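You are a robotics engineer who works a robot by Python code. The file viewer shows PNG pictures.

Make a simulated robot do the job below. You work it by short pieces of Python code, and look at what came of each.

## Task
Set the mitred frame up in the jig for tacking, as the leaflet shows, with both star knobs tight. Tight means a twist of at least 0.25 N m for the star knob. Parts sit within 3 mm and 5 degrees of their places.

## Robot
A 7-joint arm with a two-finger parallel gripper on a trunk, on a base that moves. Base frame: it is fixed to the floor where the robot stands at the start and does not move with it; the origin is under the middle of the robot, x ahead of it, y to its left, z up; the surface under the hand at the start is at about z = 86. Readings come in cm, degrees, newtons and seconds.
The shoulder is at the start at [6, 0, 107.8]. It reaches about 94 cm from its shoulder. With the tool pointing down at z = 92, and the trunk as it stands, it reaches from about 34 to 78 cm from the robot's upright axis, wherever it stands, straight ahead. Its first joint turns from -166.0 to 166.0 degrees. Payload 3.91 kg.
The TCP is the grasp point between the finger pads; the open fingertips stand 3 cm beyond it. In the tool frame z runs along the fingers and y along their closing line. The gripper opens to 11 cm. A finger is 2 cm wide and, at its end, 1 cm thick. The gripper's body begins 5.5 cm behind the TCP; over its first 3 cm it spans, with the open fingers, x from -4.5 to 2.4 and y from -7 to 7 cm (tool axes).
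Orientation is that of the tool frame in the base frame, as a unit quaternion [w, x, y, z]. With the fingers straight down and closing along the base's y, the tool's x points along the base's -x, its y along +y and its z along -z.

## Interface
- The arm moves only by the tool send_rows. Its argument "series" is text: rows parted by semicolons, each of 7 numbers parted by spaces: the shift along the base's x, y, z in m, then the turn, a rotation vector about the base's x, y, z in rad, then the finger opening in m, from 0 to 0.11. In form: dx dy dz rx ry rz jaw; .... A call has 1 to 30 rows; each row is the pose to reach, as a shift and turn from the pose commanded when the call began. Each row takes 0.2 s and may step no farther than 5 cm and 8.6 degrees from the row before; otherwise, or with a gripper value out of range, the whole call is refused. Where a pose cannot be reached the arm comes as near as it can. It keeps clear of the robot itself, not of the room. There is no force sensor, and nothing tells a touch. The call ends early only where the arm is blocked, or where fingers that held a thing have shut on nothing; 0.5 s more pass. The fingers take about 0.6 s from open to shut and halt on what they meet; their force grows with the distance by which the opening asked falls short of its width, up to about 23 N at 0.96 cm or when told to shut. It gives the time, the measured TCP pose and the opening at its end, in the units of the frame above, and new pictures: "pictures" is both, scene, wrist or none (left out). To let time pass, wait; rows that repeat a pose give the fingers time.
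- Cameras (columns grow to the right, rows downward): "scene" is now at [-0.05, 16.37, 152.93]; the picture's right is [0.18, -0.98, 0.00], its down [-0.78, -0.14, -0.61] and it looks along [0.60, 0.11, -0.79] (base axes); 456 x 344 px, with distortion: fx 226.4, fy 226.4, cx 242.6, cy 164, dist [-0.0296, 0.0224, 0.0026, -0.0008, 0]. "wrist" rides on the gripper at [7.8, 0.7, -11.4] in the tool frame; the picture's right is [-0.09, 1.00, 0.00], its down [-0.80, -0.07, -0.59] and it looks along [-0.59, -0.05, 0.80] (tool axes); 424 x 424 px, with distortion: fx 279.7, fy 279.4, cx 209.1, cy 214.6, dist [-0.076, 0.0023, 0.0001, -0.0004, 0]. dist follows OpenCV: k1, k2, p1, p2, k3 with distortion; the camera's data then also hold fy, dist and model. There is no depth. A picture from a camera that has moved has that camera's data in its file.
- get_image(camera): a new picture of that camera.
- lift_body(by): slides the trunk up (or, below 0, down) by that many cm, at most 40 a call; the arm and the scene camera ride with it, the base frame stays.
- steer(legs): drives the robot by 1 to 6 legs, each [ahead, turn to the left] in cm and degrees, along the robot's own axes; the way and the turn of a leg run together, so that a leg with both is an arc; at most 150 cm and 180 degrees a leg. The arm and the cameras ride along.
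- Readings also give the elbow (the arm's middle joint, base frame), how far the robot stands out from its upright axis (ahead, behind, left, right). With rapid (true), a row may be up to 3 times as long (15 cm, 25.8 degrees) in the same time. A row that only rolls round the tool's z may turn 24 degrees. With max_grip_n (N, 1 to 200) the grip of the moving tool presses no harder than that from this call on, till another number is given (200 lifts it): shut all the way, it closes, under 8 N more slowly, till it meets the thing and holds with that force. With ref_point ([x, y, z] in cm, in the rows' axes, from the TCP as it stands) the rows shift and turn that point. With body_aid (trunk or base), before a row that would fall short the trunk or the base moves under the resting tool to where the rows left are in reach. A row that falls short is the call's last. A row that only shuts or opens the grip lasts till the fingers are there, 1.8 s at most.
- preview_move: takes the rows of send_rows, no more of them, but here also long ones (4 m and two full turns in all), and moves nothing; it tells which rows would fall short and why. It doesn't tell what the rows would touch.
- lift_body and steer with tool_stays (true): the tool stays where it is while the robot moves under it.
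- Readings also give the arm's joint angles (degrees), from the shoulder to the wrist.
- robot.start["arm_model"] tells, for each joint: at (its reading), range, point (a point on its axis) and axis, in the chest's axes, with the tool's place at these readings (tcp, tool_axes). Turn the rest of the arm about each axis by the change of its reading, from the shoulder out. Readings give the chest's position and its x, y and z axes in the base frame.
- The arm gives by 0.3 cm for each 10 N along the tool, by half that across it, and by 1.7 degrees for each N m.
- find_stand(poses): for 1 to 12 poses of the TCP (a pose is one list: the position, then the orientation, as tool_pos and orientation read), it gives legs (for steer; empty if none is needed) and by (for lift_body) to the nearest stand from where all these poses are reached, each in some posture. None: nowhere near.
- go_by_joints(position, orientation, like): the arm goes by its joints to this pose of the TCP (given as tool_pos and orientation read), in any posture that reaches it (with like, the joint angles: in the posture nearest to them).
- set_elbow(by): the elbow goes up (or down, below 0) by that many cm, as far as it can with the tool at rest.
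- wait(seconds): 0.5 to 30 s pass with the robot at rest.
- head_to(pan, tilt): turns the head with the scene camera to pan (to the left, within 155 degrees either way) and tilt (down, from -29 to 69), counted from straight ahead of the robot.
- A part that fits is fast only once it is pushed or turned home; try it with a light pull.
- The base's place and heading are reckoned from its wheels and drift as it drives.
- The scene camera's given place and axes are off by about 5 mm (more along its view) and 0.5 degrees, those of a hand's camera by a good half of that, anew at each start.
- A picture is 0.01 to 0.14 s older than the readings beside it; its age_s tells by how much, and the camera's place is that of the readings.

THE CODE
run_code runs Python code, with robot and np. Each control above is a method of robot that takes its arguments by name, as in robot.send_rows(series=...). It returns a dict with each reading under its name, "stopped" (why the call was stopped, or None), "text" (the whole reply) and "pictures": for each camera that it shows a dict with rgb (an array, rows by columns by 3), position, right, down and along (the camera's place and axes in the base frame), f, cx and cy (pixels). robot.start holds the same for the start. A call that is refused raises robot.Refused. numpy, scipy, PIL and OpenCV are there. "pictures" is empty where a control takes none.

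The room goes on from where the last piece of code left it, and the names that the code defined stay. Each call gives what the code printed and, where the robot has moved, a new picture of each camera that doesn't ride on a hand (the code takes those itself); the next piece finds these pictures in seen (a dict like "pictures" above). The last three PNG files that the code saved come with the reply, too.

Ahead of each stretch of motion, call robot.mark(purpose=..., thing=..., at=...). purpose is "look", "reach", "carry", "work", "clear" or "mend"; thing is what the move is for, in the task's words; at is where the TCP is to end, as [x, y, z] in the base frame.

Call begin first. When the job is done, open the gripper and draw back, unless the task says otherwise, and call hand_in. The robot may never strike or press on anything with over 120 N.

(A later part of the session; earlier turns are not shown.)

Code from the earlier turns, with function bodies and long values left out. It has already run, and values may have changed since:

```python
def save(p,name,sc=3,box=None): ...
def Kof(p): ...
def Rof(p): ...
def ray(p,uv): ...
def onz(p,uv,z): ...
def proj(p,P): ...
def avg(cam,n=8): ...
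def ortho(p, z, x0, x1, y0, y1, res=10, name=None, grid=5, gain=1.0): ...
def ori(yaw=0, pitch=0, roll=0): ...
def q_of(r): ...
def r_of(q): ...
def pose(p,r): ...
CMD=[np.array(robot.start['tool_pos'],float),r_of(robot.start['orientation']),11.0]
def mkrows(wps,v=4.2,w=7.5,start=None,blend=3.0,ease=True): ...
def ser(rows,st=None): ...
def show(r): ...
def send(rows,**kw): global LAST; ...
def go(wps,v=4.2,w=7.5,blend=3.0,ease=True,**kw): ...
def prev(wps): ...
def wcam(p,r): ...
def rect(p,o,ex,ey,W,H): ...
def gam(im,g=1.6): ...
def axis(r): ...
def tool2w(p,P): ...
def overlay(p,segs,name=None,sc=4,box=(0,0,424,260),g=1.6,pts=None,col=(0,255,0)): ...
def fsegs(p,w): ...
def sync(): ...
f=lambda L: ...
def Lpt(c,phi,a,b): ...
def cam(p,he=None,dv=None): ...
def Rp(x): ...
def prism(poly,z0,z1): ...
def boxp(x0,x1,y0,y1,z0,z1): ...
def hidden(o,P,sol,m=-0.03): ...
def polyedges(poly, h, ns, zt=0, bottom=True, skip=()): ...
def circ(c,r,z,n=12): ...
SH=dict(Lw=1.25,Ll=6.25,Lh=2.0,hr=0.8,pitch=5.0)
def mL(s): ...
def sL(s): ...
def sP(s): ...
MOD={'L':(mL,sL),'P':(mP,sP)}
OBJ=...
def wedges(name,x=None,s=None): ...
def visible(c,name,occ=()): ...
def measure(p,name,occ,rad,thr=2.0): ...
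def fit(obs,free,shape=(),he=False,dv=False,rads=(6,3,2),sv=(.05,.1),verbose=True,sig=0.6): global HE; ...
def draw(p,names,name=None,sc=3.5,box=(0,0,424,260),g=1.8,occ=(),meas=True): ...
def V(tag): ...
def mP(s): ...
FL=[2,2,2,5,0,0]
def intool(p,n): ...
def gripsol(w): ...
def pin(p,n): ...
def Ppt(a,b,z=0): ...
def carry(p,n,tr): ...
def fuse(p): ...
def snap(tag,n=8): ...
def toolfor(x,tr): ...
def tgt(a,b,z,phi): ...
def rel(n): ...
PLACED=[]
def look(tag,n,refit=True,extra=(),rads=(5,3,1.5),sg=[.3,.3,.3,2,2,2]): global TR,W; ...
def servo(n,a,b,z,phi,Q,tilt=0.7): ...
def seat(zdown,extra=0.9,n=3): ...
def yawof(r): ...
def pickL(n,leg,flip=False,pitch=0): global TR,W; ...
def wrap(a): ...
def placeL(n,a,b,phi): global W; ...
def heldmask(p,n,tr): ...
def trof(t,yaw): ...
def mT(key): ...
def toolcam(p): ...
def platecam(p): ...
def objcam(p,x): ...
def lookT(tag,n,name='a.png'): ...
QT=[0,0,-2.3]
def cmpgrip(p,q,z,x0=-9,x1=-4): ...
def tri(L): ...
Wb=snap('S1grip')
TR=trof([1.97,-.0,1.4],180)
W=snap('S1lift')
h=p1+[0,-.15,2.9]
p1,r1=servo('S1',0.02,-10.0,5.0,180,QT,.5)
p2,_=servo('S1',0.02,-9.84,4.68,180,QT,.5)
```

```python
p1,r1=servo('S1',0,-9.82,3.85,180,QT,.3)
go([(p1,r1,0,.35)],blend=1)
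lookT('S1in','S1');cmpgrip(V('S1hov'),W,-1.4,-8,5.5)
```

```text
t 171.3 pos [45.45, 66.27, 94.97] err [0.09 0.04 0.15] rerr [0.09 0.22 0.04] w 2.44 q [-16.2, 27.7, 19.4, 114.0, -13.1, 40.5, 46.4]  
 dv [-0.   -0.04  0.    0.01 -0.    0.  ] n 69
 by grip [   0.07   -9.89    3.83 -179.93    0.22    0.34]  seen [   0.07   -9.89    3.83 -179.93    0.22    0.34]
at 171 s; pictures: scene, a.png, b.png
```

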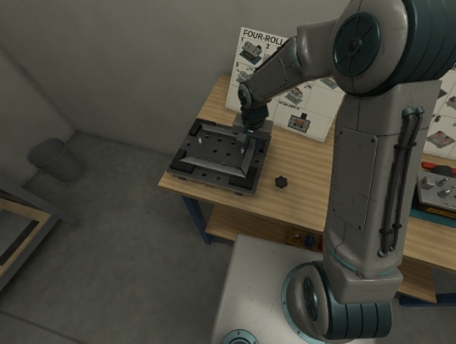

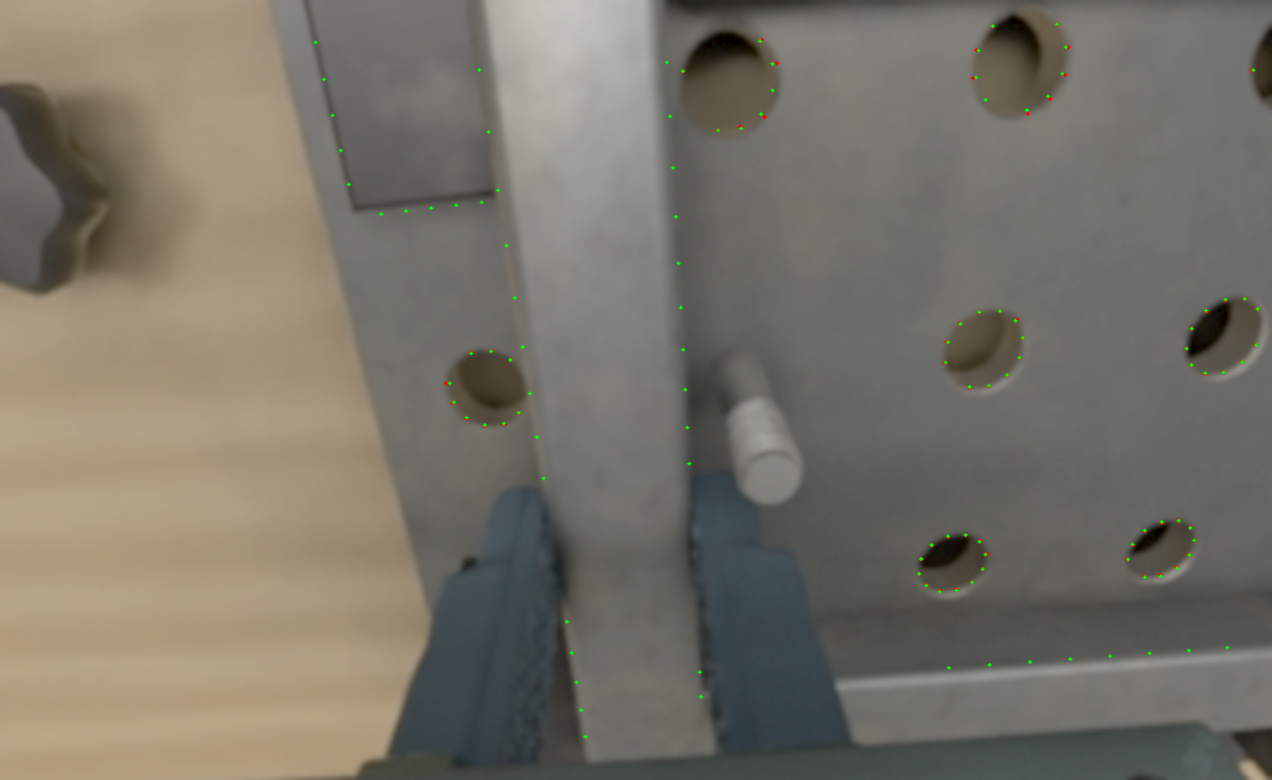

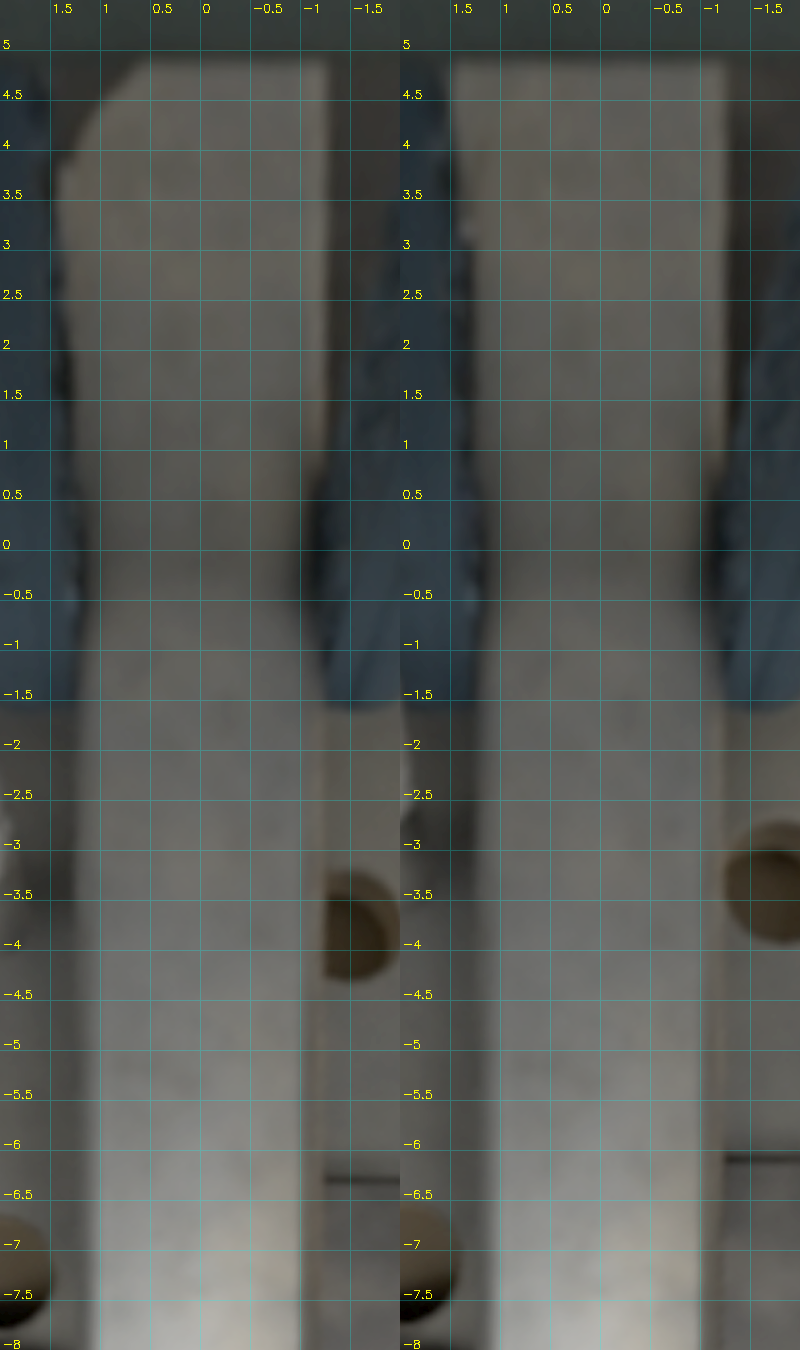

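```python
p1,r1=servo('S1',0.02,-9.9,2.42,180,QT,.4)
go([(p1,r1,0,.4)],blend=1)
lookT('S1set','S1','c.png');e=rel('S1');assert e[2]<2.75
robot.mark(purpose='clear',thing='short mitred tube',at=(CMD[0]+[0,0,6]).tolist())
send([(CMD[0]+[0,0,.1],CMD[1],3.7)]);PLACED.append('S1');OBJ['S1'][1]=tgt(e[0],e[1],2.58,e[3])
OBJ['S2']=['TS',np.array([42.5,-18.2,88.8,29,0,0])]
x=OBJ['S2'][1];g=np.r_[Lpt(x,x[3],-2.0,0),90.0];rg=ori(x[3])
robot.mark(purpose='reach',thing='short mitred tube',at=g.tolist())
go([(CMD[0]+[0,0,2],None,3.7,1.3),(CMD[0]+[0,0,6],None,3.7,2.4),((43,56,102),ori(4),3.8),((39.5,20,103),ori(16),3.8),((39.5,-6,103),ori(25),3.8),(np.r_[x[:2],99.5],rg,3.8)])
W=snap('S2pre')
fit([(W,['S2'],[])],{'S2':[1,1,0,3,0,0]},rads=(9,5,2))
draw(W,['S2'],'a.png',3);ortho(objcam(W,OBJ['S2'][1]),0,-10,10,-8,5,55,'b.png',1,1.3);
```

```text
t 172.6 pos [45.42, 66.38, 93.53] err [0.11 0.16 0.12] rerr [0.06 0.24 0.12] w 2.44 q [-17.0, 29.1, 18.6, 114.6, -14.0, 38.5, 47.3]  
 dv [-0.03 -0.12 -0.03 -0.01 -0.01  0.02] n 63
 by grip [  -0.02   -9.86    2.48 -179.94    0.11    0.25]  seen [  -0.02   -9.86    2.48 -179.94    0.11    0.25]
t 173.3 pos [45.22, 66.3, 93.59] err [-0.09  0.08  0.08] rerr [0.18 0.35 0.12] w 3.67 q [-17.0, 29.0, 18.6, 114.8, -14.0, 38.4, 47.3]  
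t 179.0 pos [42.46, -18.07, 99.5] err [-0.04  0.13  0.  ] rerr [ 0.25 -0.05 -0.04] w 3.67 q [61.3, 51.9, -5.8, 57.9, 4.9, 70.5, -91.1]  
S2pre/S2 n58 0.47
S2 [ 42.13 -18.54  88.8   27.29   0.     0.  ] sd [0.03 0.02 0.17]
at 179 s; pictures: scene, c.png, a.png, b.png
```

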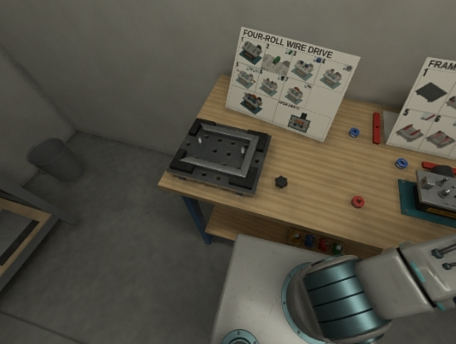

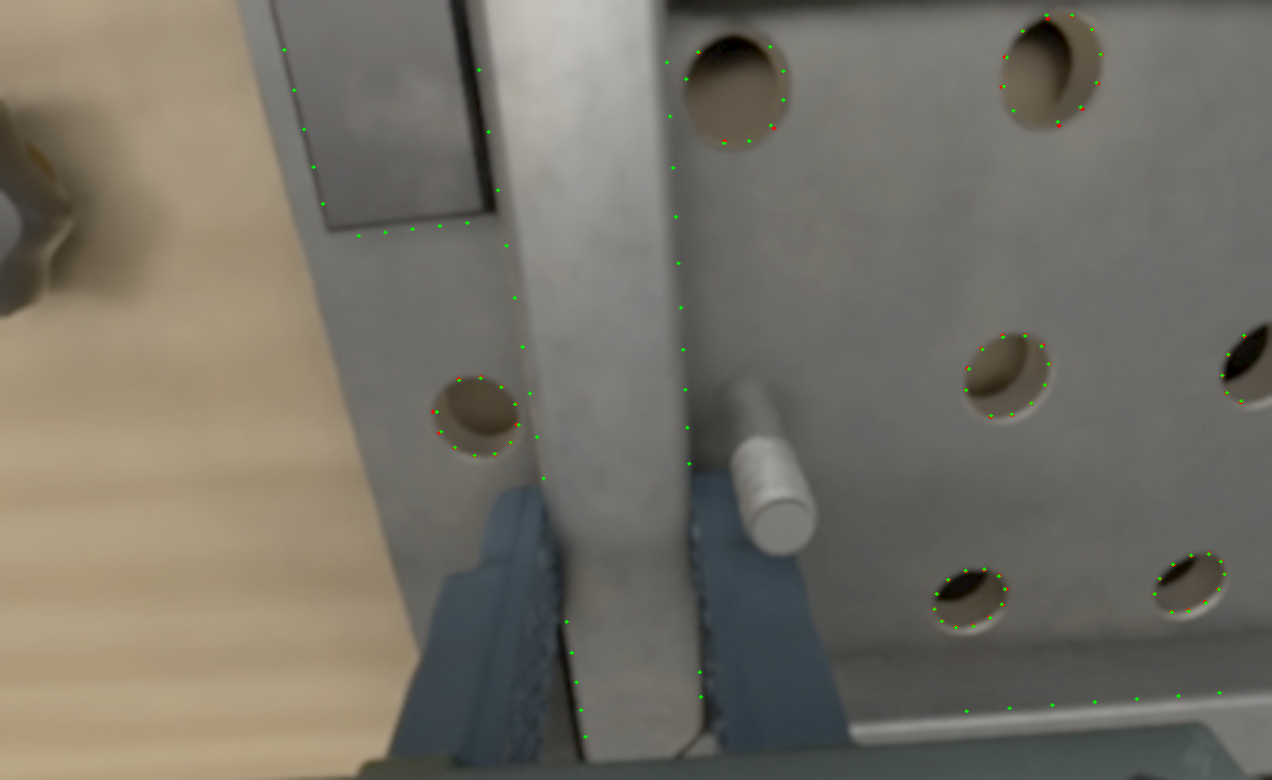

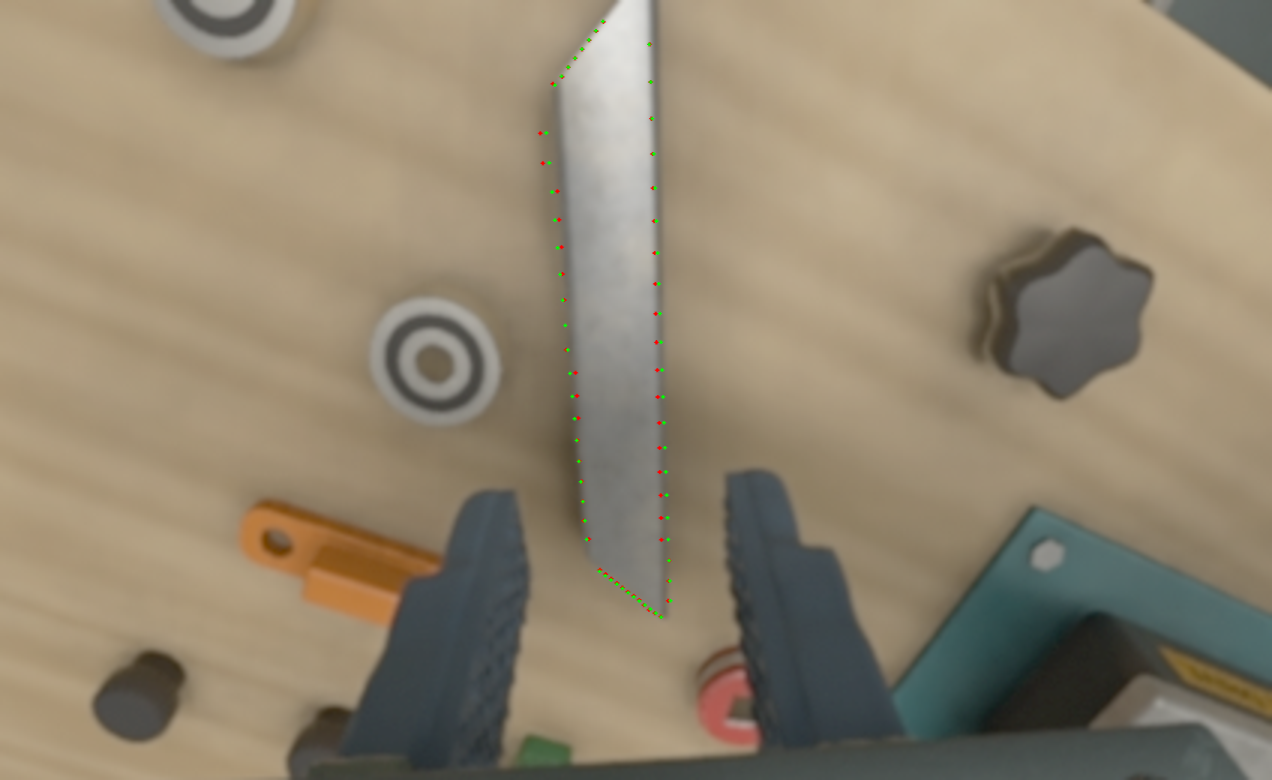

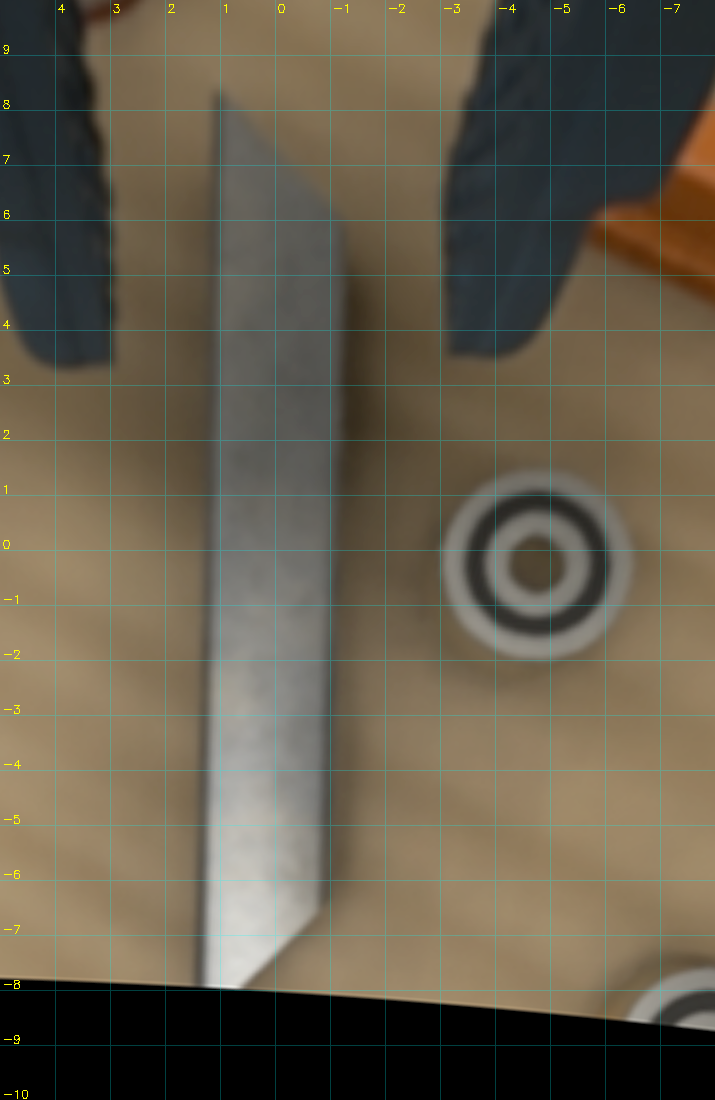

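```python
x=OBJ['S2'][1].copy();x[:2]=Lpt(x,x[3],-.23,.09);x[3]-=1.55;OBJ['S2'][1]=x
g=np.r_[Lpt(x,x[3],-2.1,0.03),90.0];rg=ori(x[3])
go([(g+[0,0,4],rg,3.7,2.4),(g+[0,0,1.5],rg,3.7,1.4),(g,rg,3.7,0.9)])
send([(CMD[0],CMD[1],0)])
Wb=snap('S2grip');t,_=pin(Wb,'S2')
ortho(toolcam(Wb),-t[2],-8,-3,-2,2,160,'a.png',.5,1.5);draw(Wb,['S2'],'b.png',2.5);
```

```text
t 180.8 pos [39.99, -19.43, 90.0] err [0.01 0.02 0.  ] rerr [ 0.2   0.16 -0.09] w 3.67 q [63.6, 57.9, -5.8, 62.1, 5.7, 60.4, -90.9]  
t 181.9 pos [39.99, -19.39, 89.96] err [ 0.01  0.06 -0.04] rerr [0.   0.   0.02] w 2.45 q [63.6, 57.7, -5.9, 62.6, 5.7, 59.9, -90.9]  
in tool [-2.1  -0.1   1.16] [-0.01  0.   -0.03]
at 182 s; pictures: scene, a.png, b.png
```

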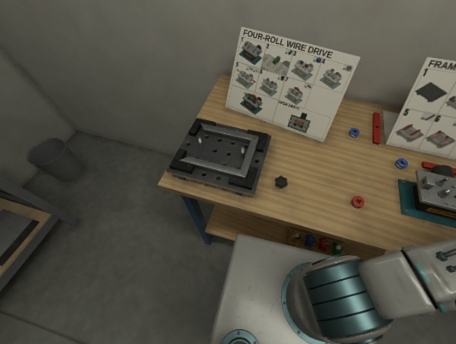

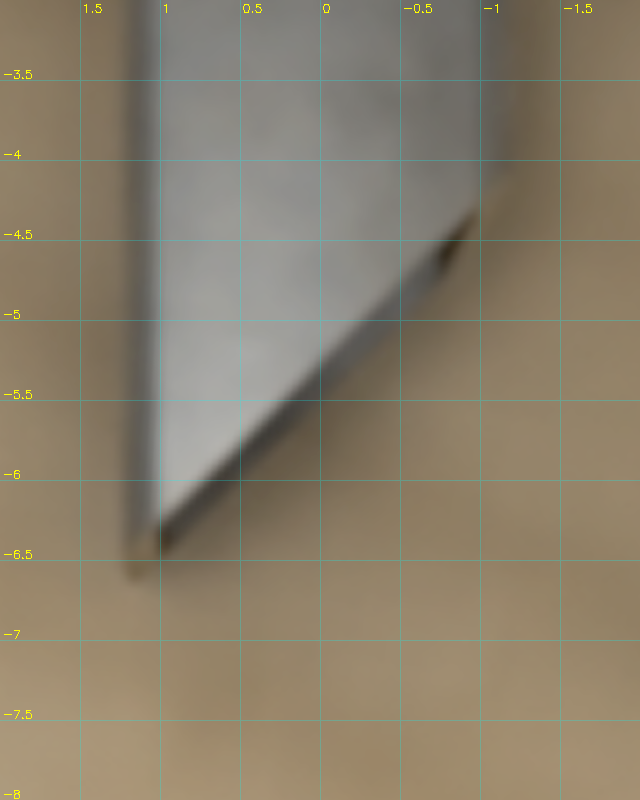

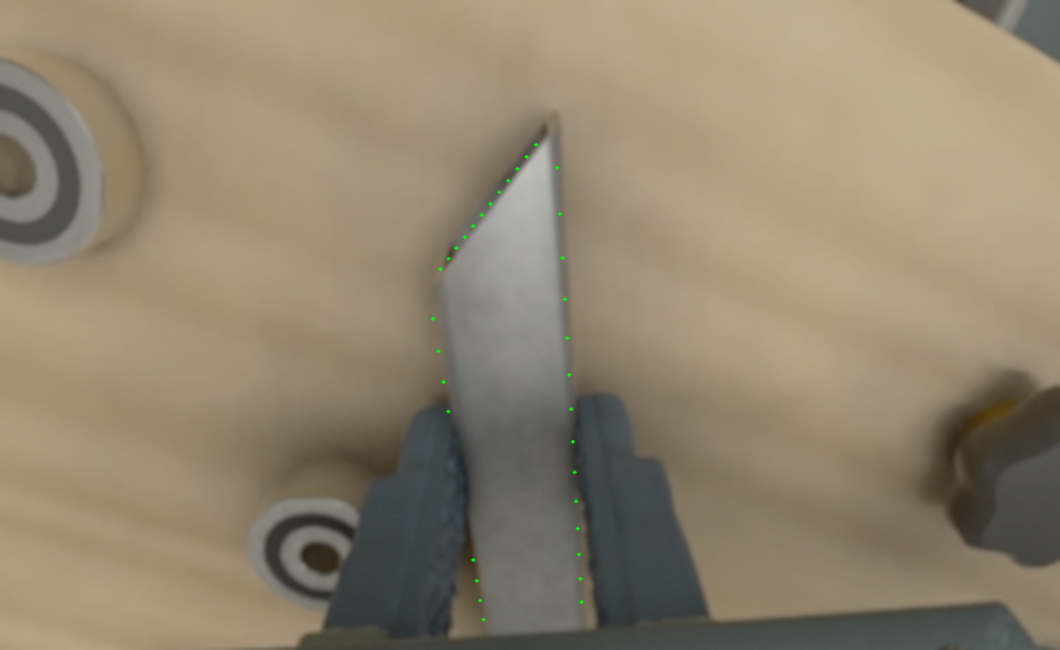

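```python
TR=trof([-2.08,0,1.18],0)
p1,r1=toolfor(tgt(0,9.9,2.58,0),TR);r1=ori(yawof(r1));print(p1,yawof(r1))
robot.mark(purpose='carry',thing='short mitred tube',at=p1.tolist())
h=p1+[0,.15,2.9]
rows=mkrows([(CMD[0]+[0,0,2],None,0,1.2),(CMD[0]+[0,0,9],None,0,2.8),((39,-10,106),ori(25),0,4),((39.5,20,106),ori(17),0,4.6),((41,76,102),ori(3),0,4.6),(h+[0,.1,4.8],r1,0,3.6)],blend=4);print(len(rows))
send(rows)
go([(h+[0,.1,1.0],r1,0,1.4),(h,r1,0,.6)],blend=2)
lookT('S2hov','S2');cmpgrip(Wb,W,-1.18,-7.5,-2)
ortho(platecam(W),2.58,-12,6,3,15,55,'c.png',1,1.6);
```

```text
[40.83 85.9  93.43] 1.4501458680905184
31
t 189.6 pos [40.99, 86.31, 101.32] err [0.16 0.16 0.19] rerr [ 0.   -0.23  0.15] w 2.45 q [-33.1, 37.9, 27.7, 86.0, -19.3, 60.9, 68.1]  
t 191.2 pos [40.97, 86.03, 96.24] err [ 0.14 -0.02 -0.09] rerr [ 0.   -0.23  0.15] w 2.45 q [-34.0, 41.1, 25.9, 89.0, -20.8, 54.7, 69.2]  
 dv [ 0.   -0.05  0.09 -0.04 -0.01  0.01] n 85
 by grip [ 0.09 10.03  5.44  0.18 -0.06 -0.24]  seen [ 0.09 10.03  5.44  0.18 -0.06 -0.24]
at 191 s; pictures: scene, a.png, b.png, c.png
```

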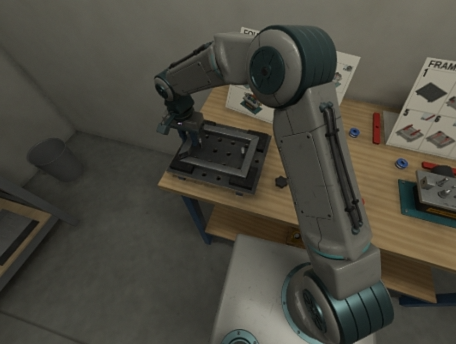

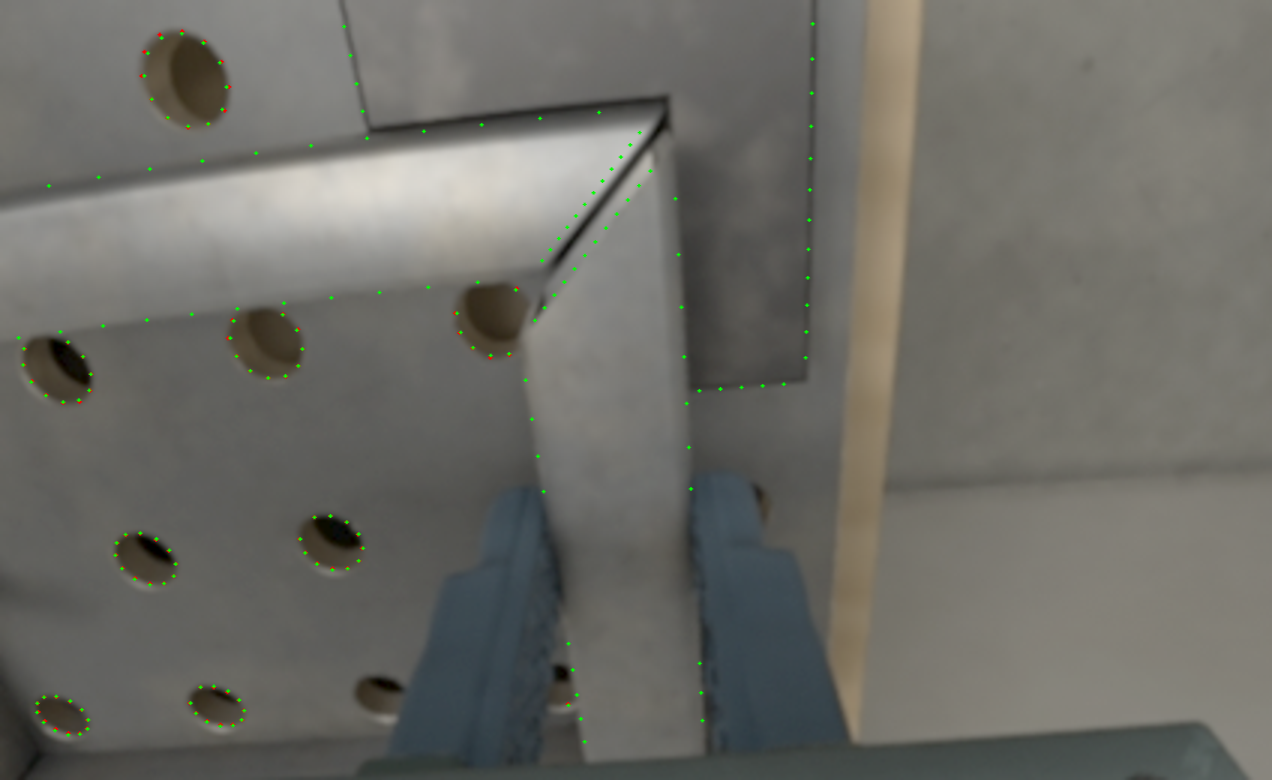

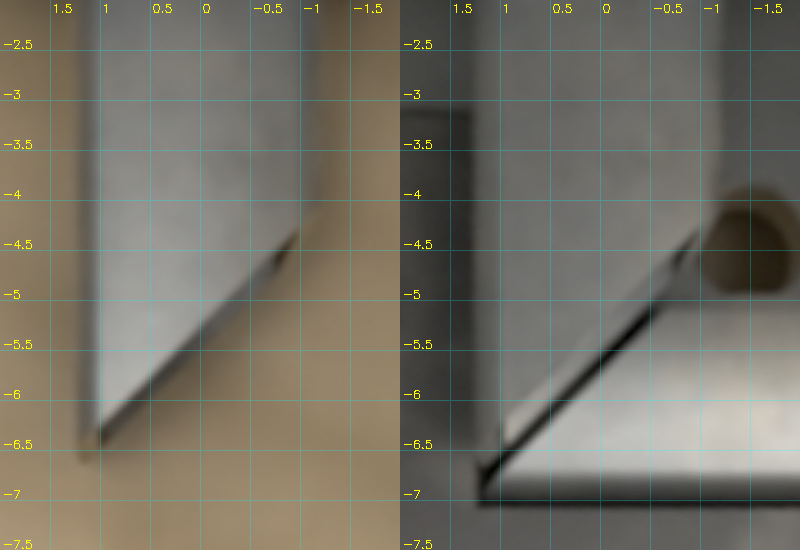

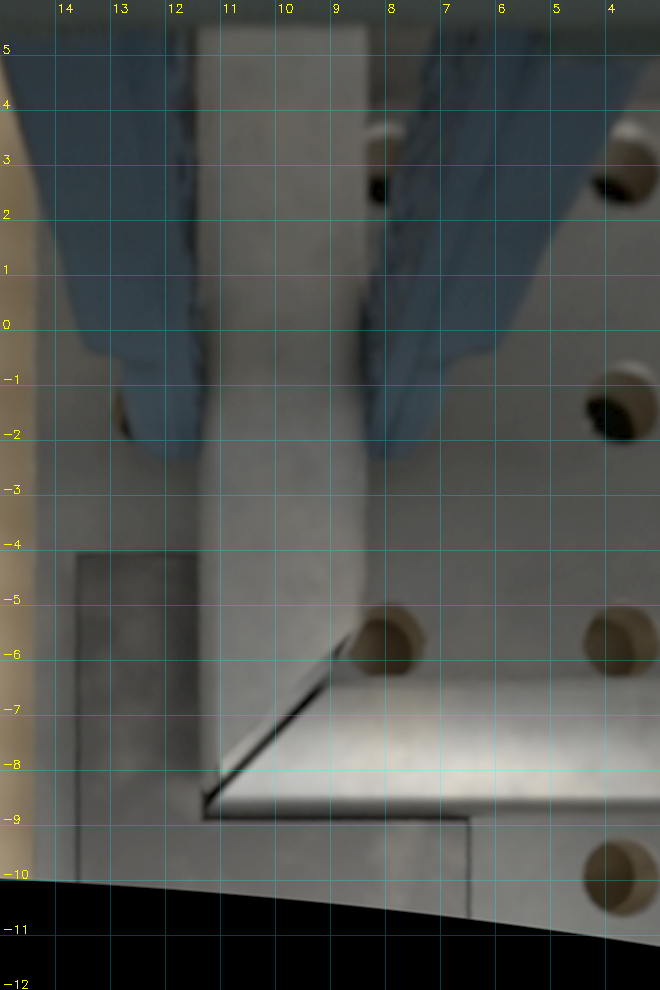

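```python
p1,r1=servo('S2',0.04,10.15,5.05,0,QT,.5);p2,_=servo('S2',0.04,10.12,4.75,0,QT,.5);p3,_=servo('S2',0.03,9.88,4.68,0,QT,.5)
send([((CMD[0]+p1)/2,r1,0),(p1,r1,0),(p2,r1,0),(p3,r1,0)])
lookT('S2mid','S2');cmpgrip(V('S2hov'),W,-1.18,-7.5,-2)
ortho(platecam(W),2.58,-10.5,-3,5.5,14.5,100,'c.png',.5,1.6);
```

```text
t 192.4 pos [40.75, 85.96, 95.73] err [-0.02  0.05  0.15] rerr [-0.03 -0.24  0.22] w 2.45 q [-34.0, 41.3, 25.6, 89.8, -20.8, 53.6, 69.6]  
 dv [ 0.02  0.03  0.03 -0.01 -0.01  0.02] n 86
 by grip [-0.09  9.92  4.85  0.02  0.05 -0.1 ]  seen [-0.09  9.92  4.85  0.02  0.05 -0.1 ]
at 192 s; pictures: scene, a.png, b.png, c.png
```

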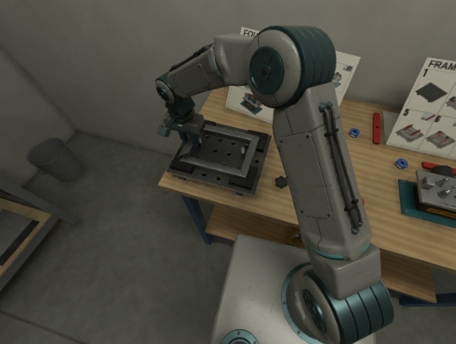

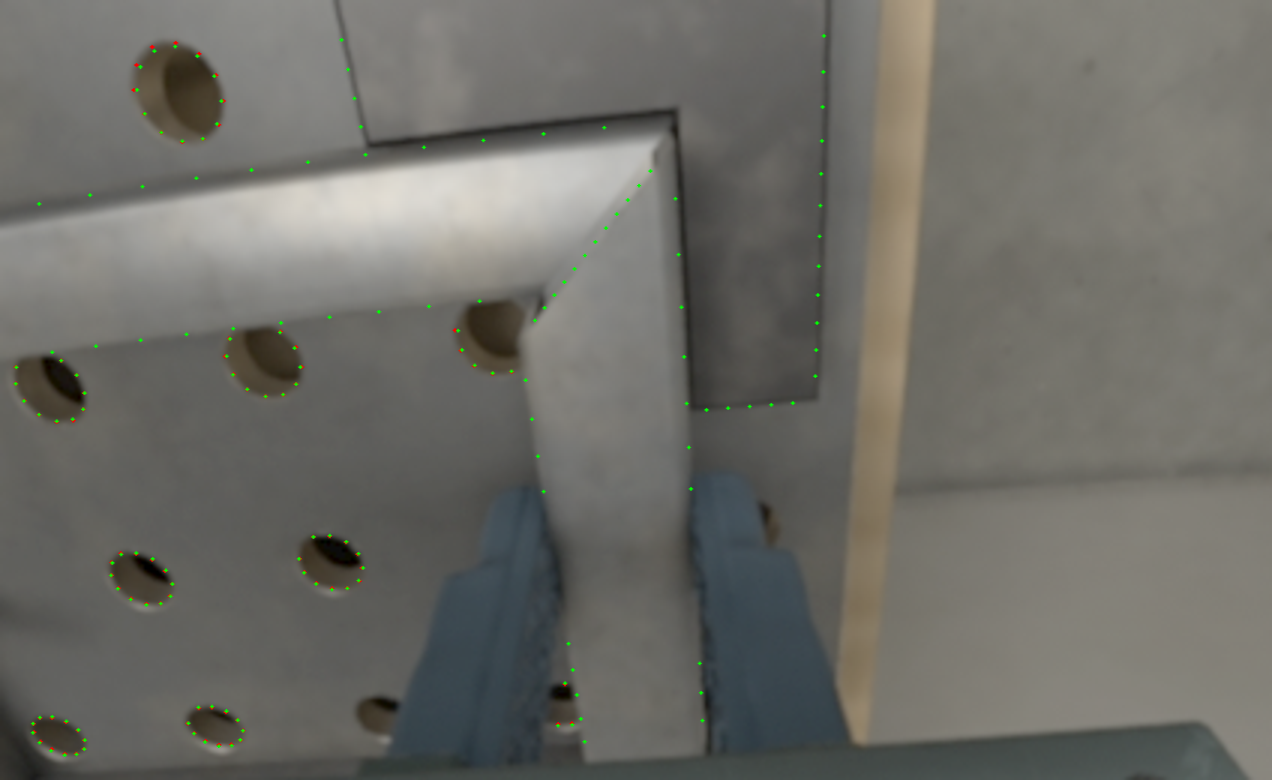

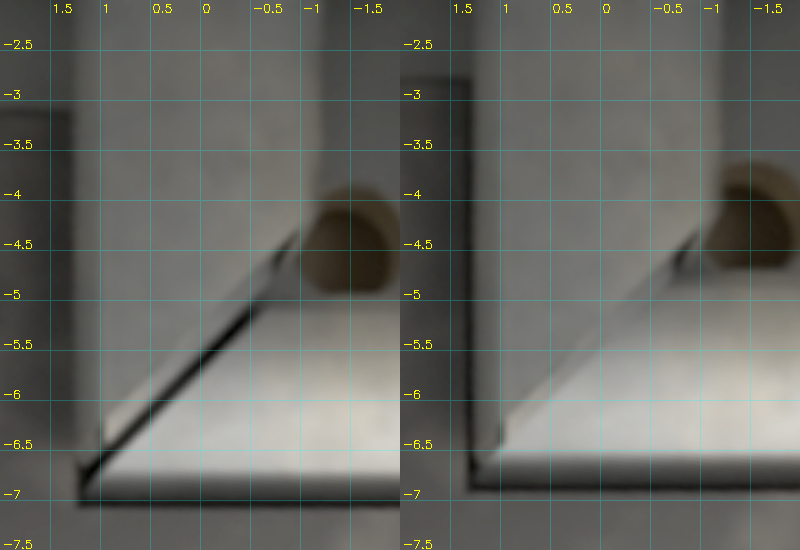

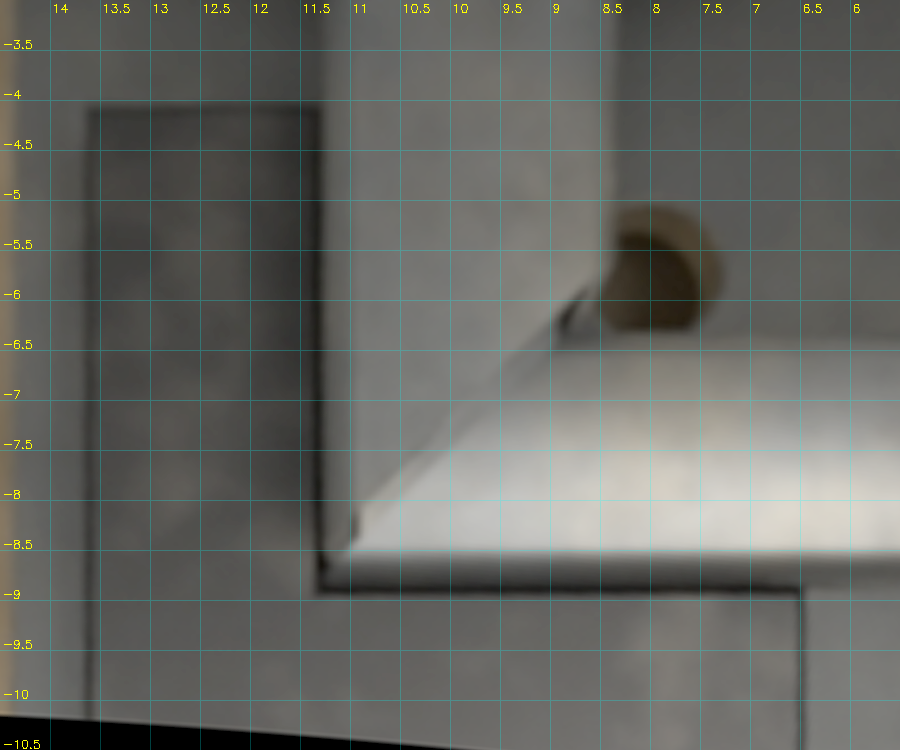

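```python
p1,r1=servo('S2',-0.02,9.9,3.95,0,QT,.3)
go([(p1,r1,0,.3)],blend=1)
lookT('S2in','S2');cmpgrip(V('S2hov'),W,-1.18,-7.5,-2)
```

```text
t 193.4 pos [40.74, 85.87, 94.88] err [-0.1  -0.02  0.2 ] rerr [-0.13 -0.38  0.01] w 2.46 q [-34.4, 42.1, 25.1, 89.8, -21.3, 52.8, 70.0]  
 dv [ 0.07  0.03  0.02 -0.   -0.01  0.04] n 75
 by grip [ 0.01  9.92  4.04 -0.18 -0.09 -0.24]  seen [ 0.01  9.92  4.04 -0.18 -0.09 -0.24]
at 193 s; pictures: scene, a.png, b.png
```

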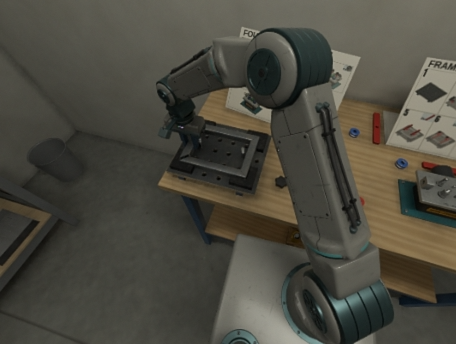

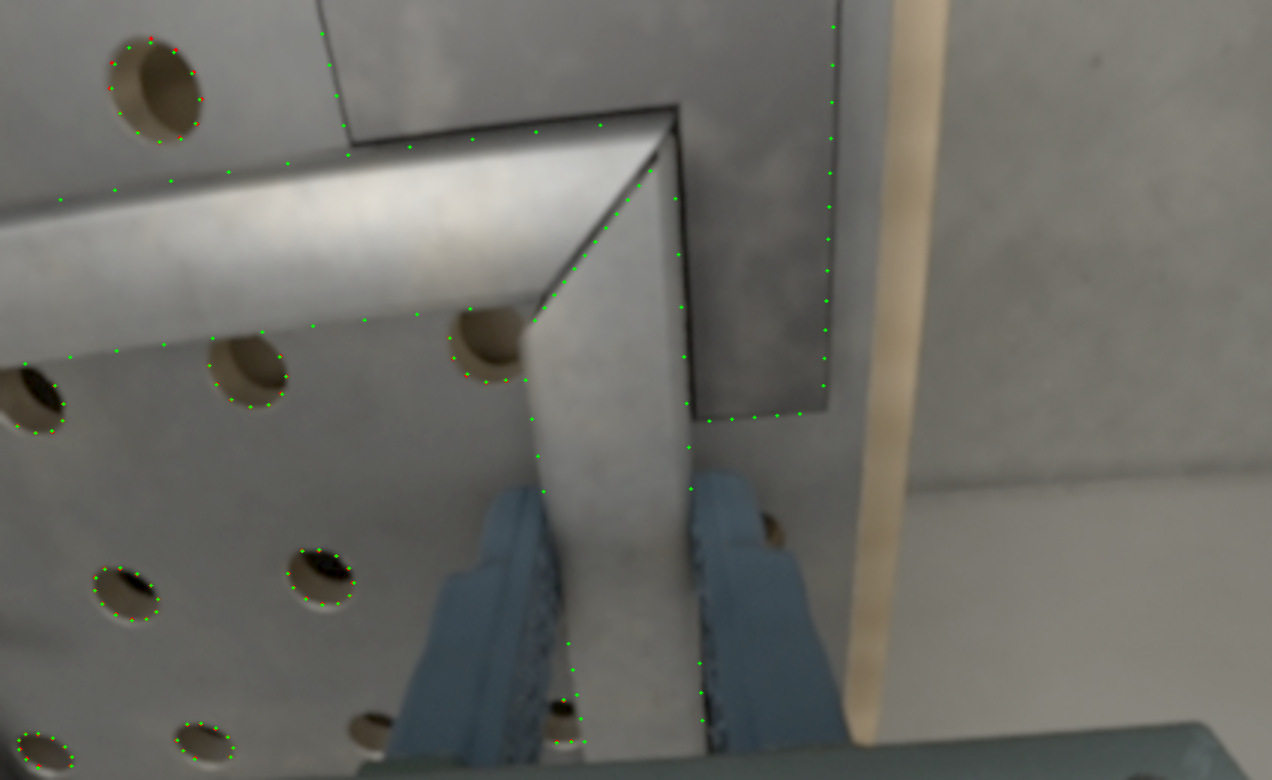

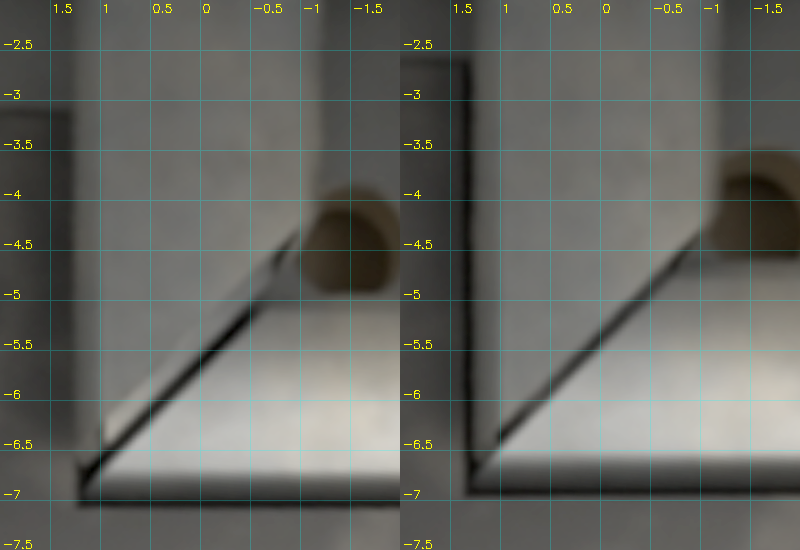

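```python
p1,r1=servo('S2',0,9.88,2.42,0,QT,.4)
go([(p1,r1,0,.4)],blend=1)
lookT('S2set','S2','c.png');e=rel('S2');assert e[2]<2.75
robot.mark(purpose='clear',thing='short mitred tube',at=(CMD[0]+[0,0,6]).tolist())
send([(CMD[0]+[0,0,.1],CMD[1],3.7)]);PLACED.append('S2');OBJ['S2'][1]=tgt(e[0],e[1],2.58,e[3])
robot.mark(purpose='reach',thing='clamp bar',at=[67.6,23.3,89.6])
go([(CMD[0]+[0,0,2],None,3.7,1.3),(CMD[0]+[0,0,6],None,3.7,2.4),((41.5,75.5,105),ori(1.5),3.7)])
W=snap('frame');fit([(W,['P'],PLACED)],{},dv=True,rads=(4,2),sv=(.05,.06))
ortho(platecam(W),2.55,-12,13,-16,16,45,'a.png',0,1.6);
SH.update(Bl=8.5,Bw=1.2,Bh=1.0,Br=.58)
def mB(s):
    l,w=s['Bl'],s['Bw'];e=polyedges([(-l,-w),(l,-w),(l,w),(-l,w)],s['Bh'],[24,4,24,4],bottom=False)
    return np.vstack([e,circ((0,0),s['Br'],0,16)])
MOD['B']=(mB,lambda s:[boxp(-s['Bl'],s['Bl'],-s['Bw'],s['Bw'],-s['Bh'],0)])
OBJ['B1']=['B',np.array([75.9,23.4,87.3,0,0,0])]
fit([(V('Dpre'),['B1'],[]),(V('Dway'),['B1'],[]),(V('Dat'),['B1'],[]),(V('T2carry2'),['B1'],[])],{'B1':FL},shape=['Bl','Bw','Br'],rads=(5,3,2))
draw(V('Dat'),['B1'],'b.png',3);
```

```text
t 194.7 pos [40.89, 85.88, 93.36] err [0.06 0.04 0.29] rerr [-0.05  0.1  -0.28] w 2.45 q [-34.3, 43.5, 24.9, 89.9, -21.2, 51.7, 69.7]  
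 dv [ 0.04 -0.01  0.   -0.01 -0.    0.04] n 54
 by grip [ 0.05  9.85  2.51 -0.24 -0.05  0.41]  seen [ 0.05  9.85  2.51 -0.24 -0.05  0.41]
t 195.3 pos [40.84, 85.74, 93.27] err [ 0.01 -0.1   0.1 ] rerr [-0.05 -0.25  0.4 ] w 3.67 q [-34.4, 43.4, 24.8, 90.4, -21.6, 51.1, 69.5]  
t 197.4 pos [41.64, 75.38, 105.0] err [ 0.14 -0.12  0.  ] rerr [ 0.12 -0.11  0.33] w 3.67 q [-20.0, 24.2, 30.2, 101.7, -14.0, 57.8, 58.2]  
frame/P n109 0.38
  dv frame [-0.01  0.07  0.05  0.03  0.01  0.01]
Dpre/B1 n51 0.10 | Dway/B1 n20 0.24 | Dat/B1 n44 0.51 | T2carry2/B1 n72 0.21
B1 [75.88 23.23 87.09 -0.37  0.    0.  ] sd [0.02 0.01 0.02 0.1 ]
{'Bl': 8.507, 'Bw': 1.214, 'Br': 0.585} [0.04 0.01 0.01]
at 197 s; pictures: scene, c.png, a.png, b.png
```

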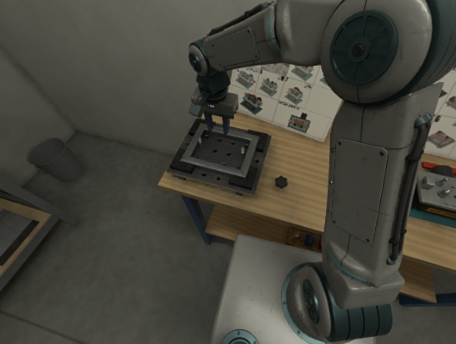

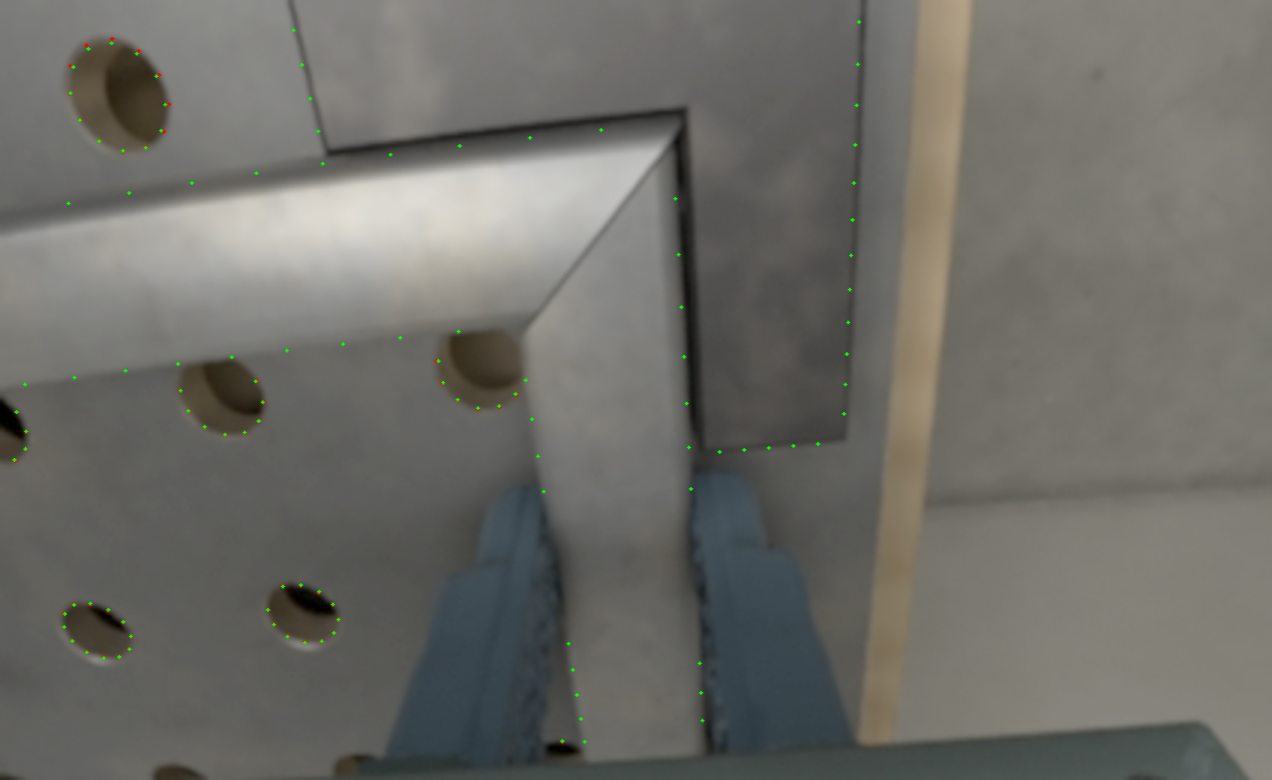

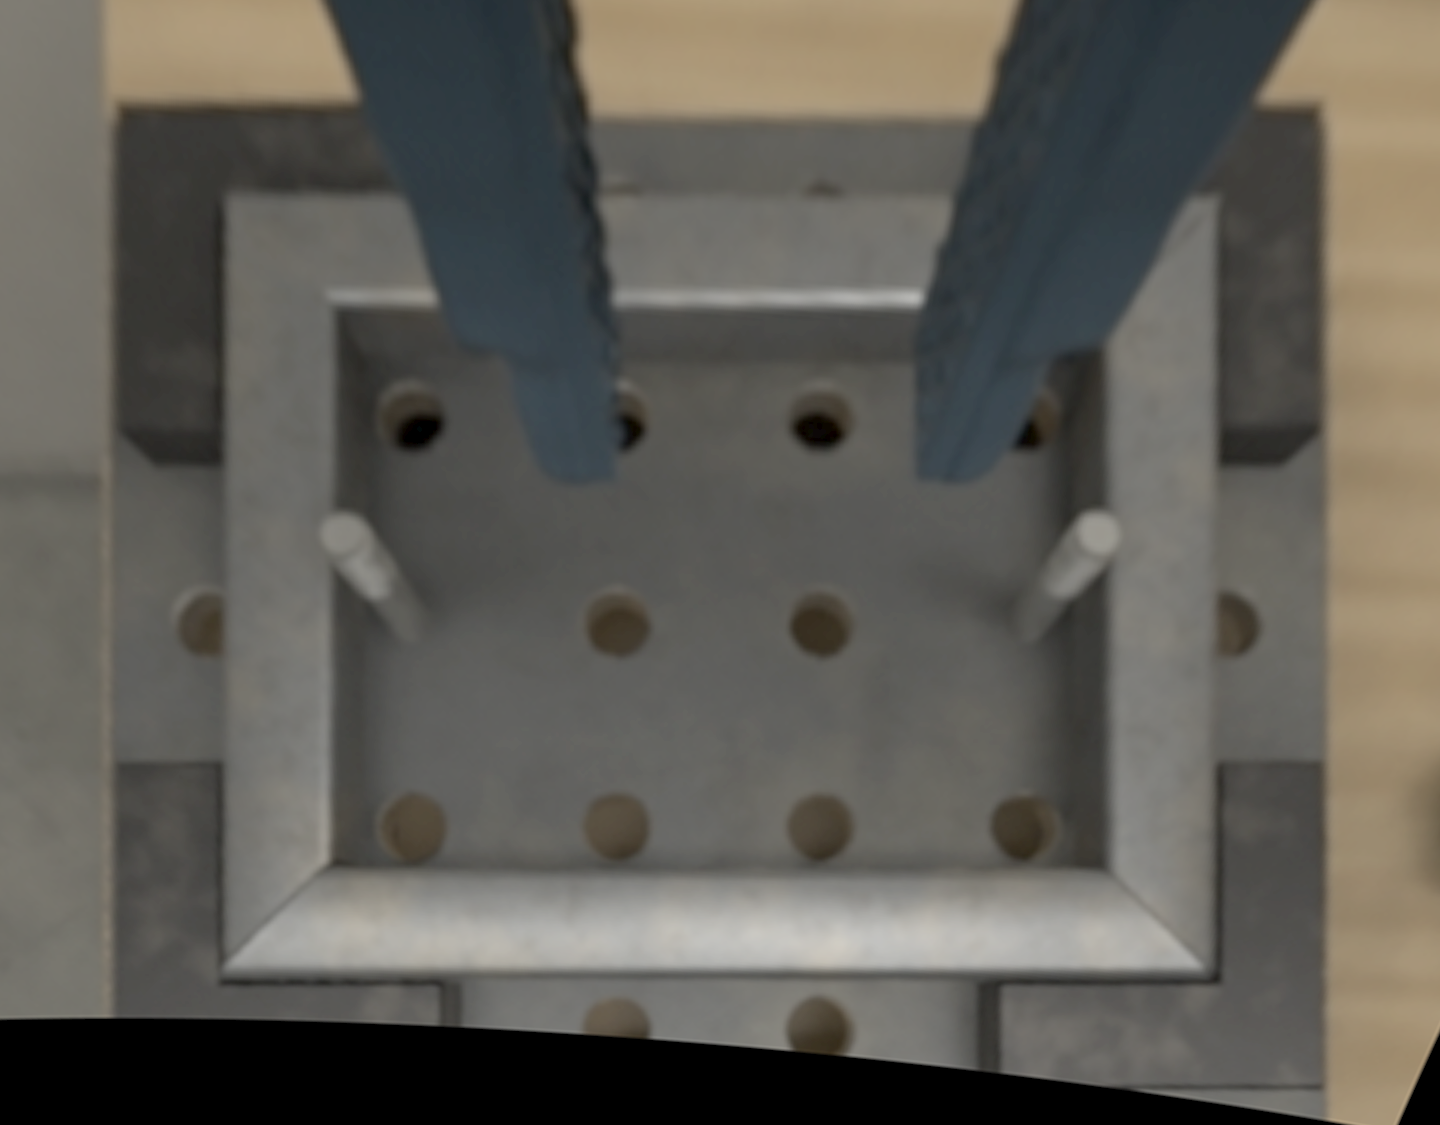

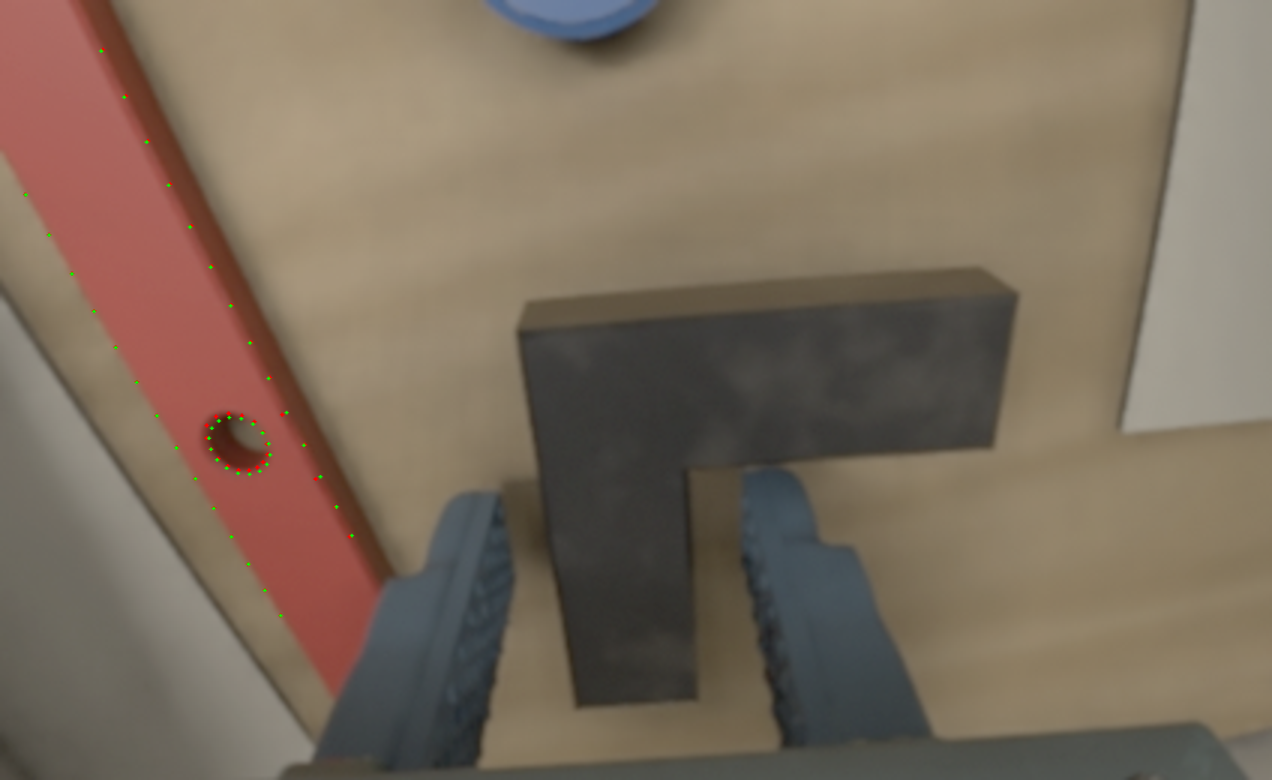

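```python
rg=ori(-0.4,6);g=np.array([67.55,23.4,89.45])
go([((53,44,101),ori(0,3),3.4),((63,26,97),rg,3.3),(g+[-.7,0,4.5],rg,3.3,2.5)])
W=snap('B1pre')
fit([(W,['B1'],[]),(V('Dpre'),['B1'],[]),(V('Dat'),['B1'],[])],{'B1':FL},shape=['Bl','Bw','Br'],dv=True,sv=(.04,.06),rads=(5,3,2))
draw(W,['B1'],'a.png',3);ortho(cam(W),86.45,62,76,16,28,60,'b.png',1,1.3)
print(tri([(V('Dpre'),(86/3,110/3)),(V('T2carry2'),(169/3.5,514/3.5))]))
```

```text
t 201.4 pos [67.1, 23.11, 93.94] err [ 0.25 -0.29 -0.01] rerr [0.13 0.27 0.06] w 3.37 q [30.3, 43.7, 15.3, 85.6, -12.3, 46.8, -6.8]  
B1pre/B1 n50 0.23 | Dpre/B1 n51 0.13 | Dat/B1 n45 0.11
B1 [75.78 23.35 87.32 -0.37  0.    0.  ] sd [0.04 0.04 0.07 0.11]
{'Bl': 8.447, 'Bw': 1.198, 'Br': 0.572} [0.04 0.01 0.01]
  dv B1pre [ 0. -0. -0. -0.  0. -0.]
  dv Dpre [-0.04  0.02 -0.01  0.01  0.01 -0.03]
  dv Dat [ 0.04 -0.02  0.01 -0.    0.01  0.03]
(array([68.38, 19.91, 86.73]), [0.04, 0.04])
at 201 s; pictures: scene, a.png, b.png
```

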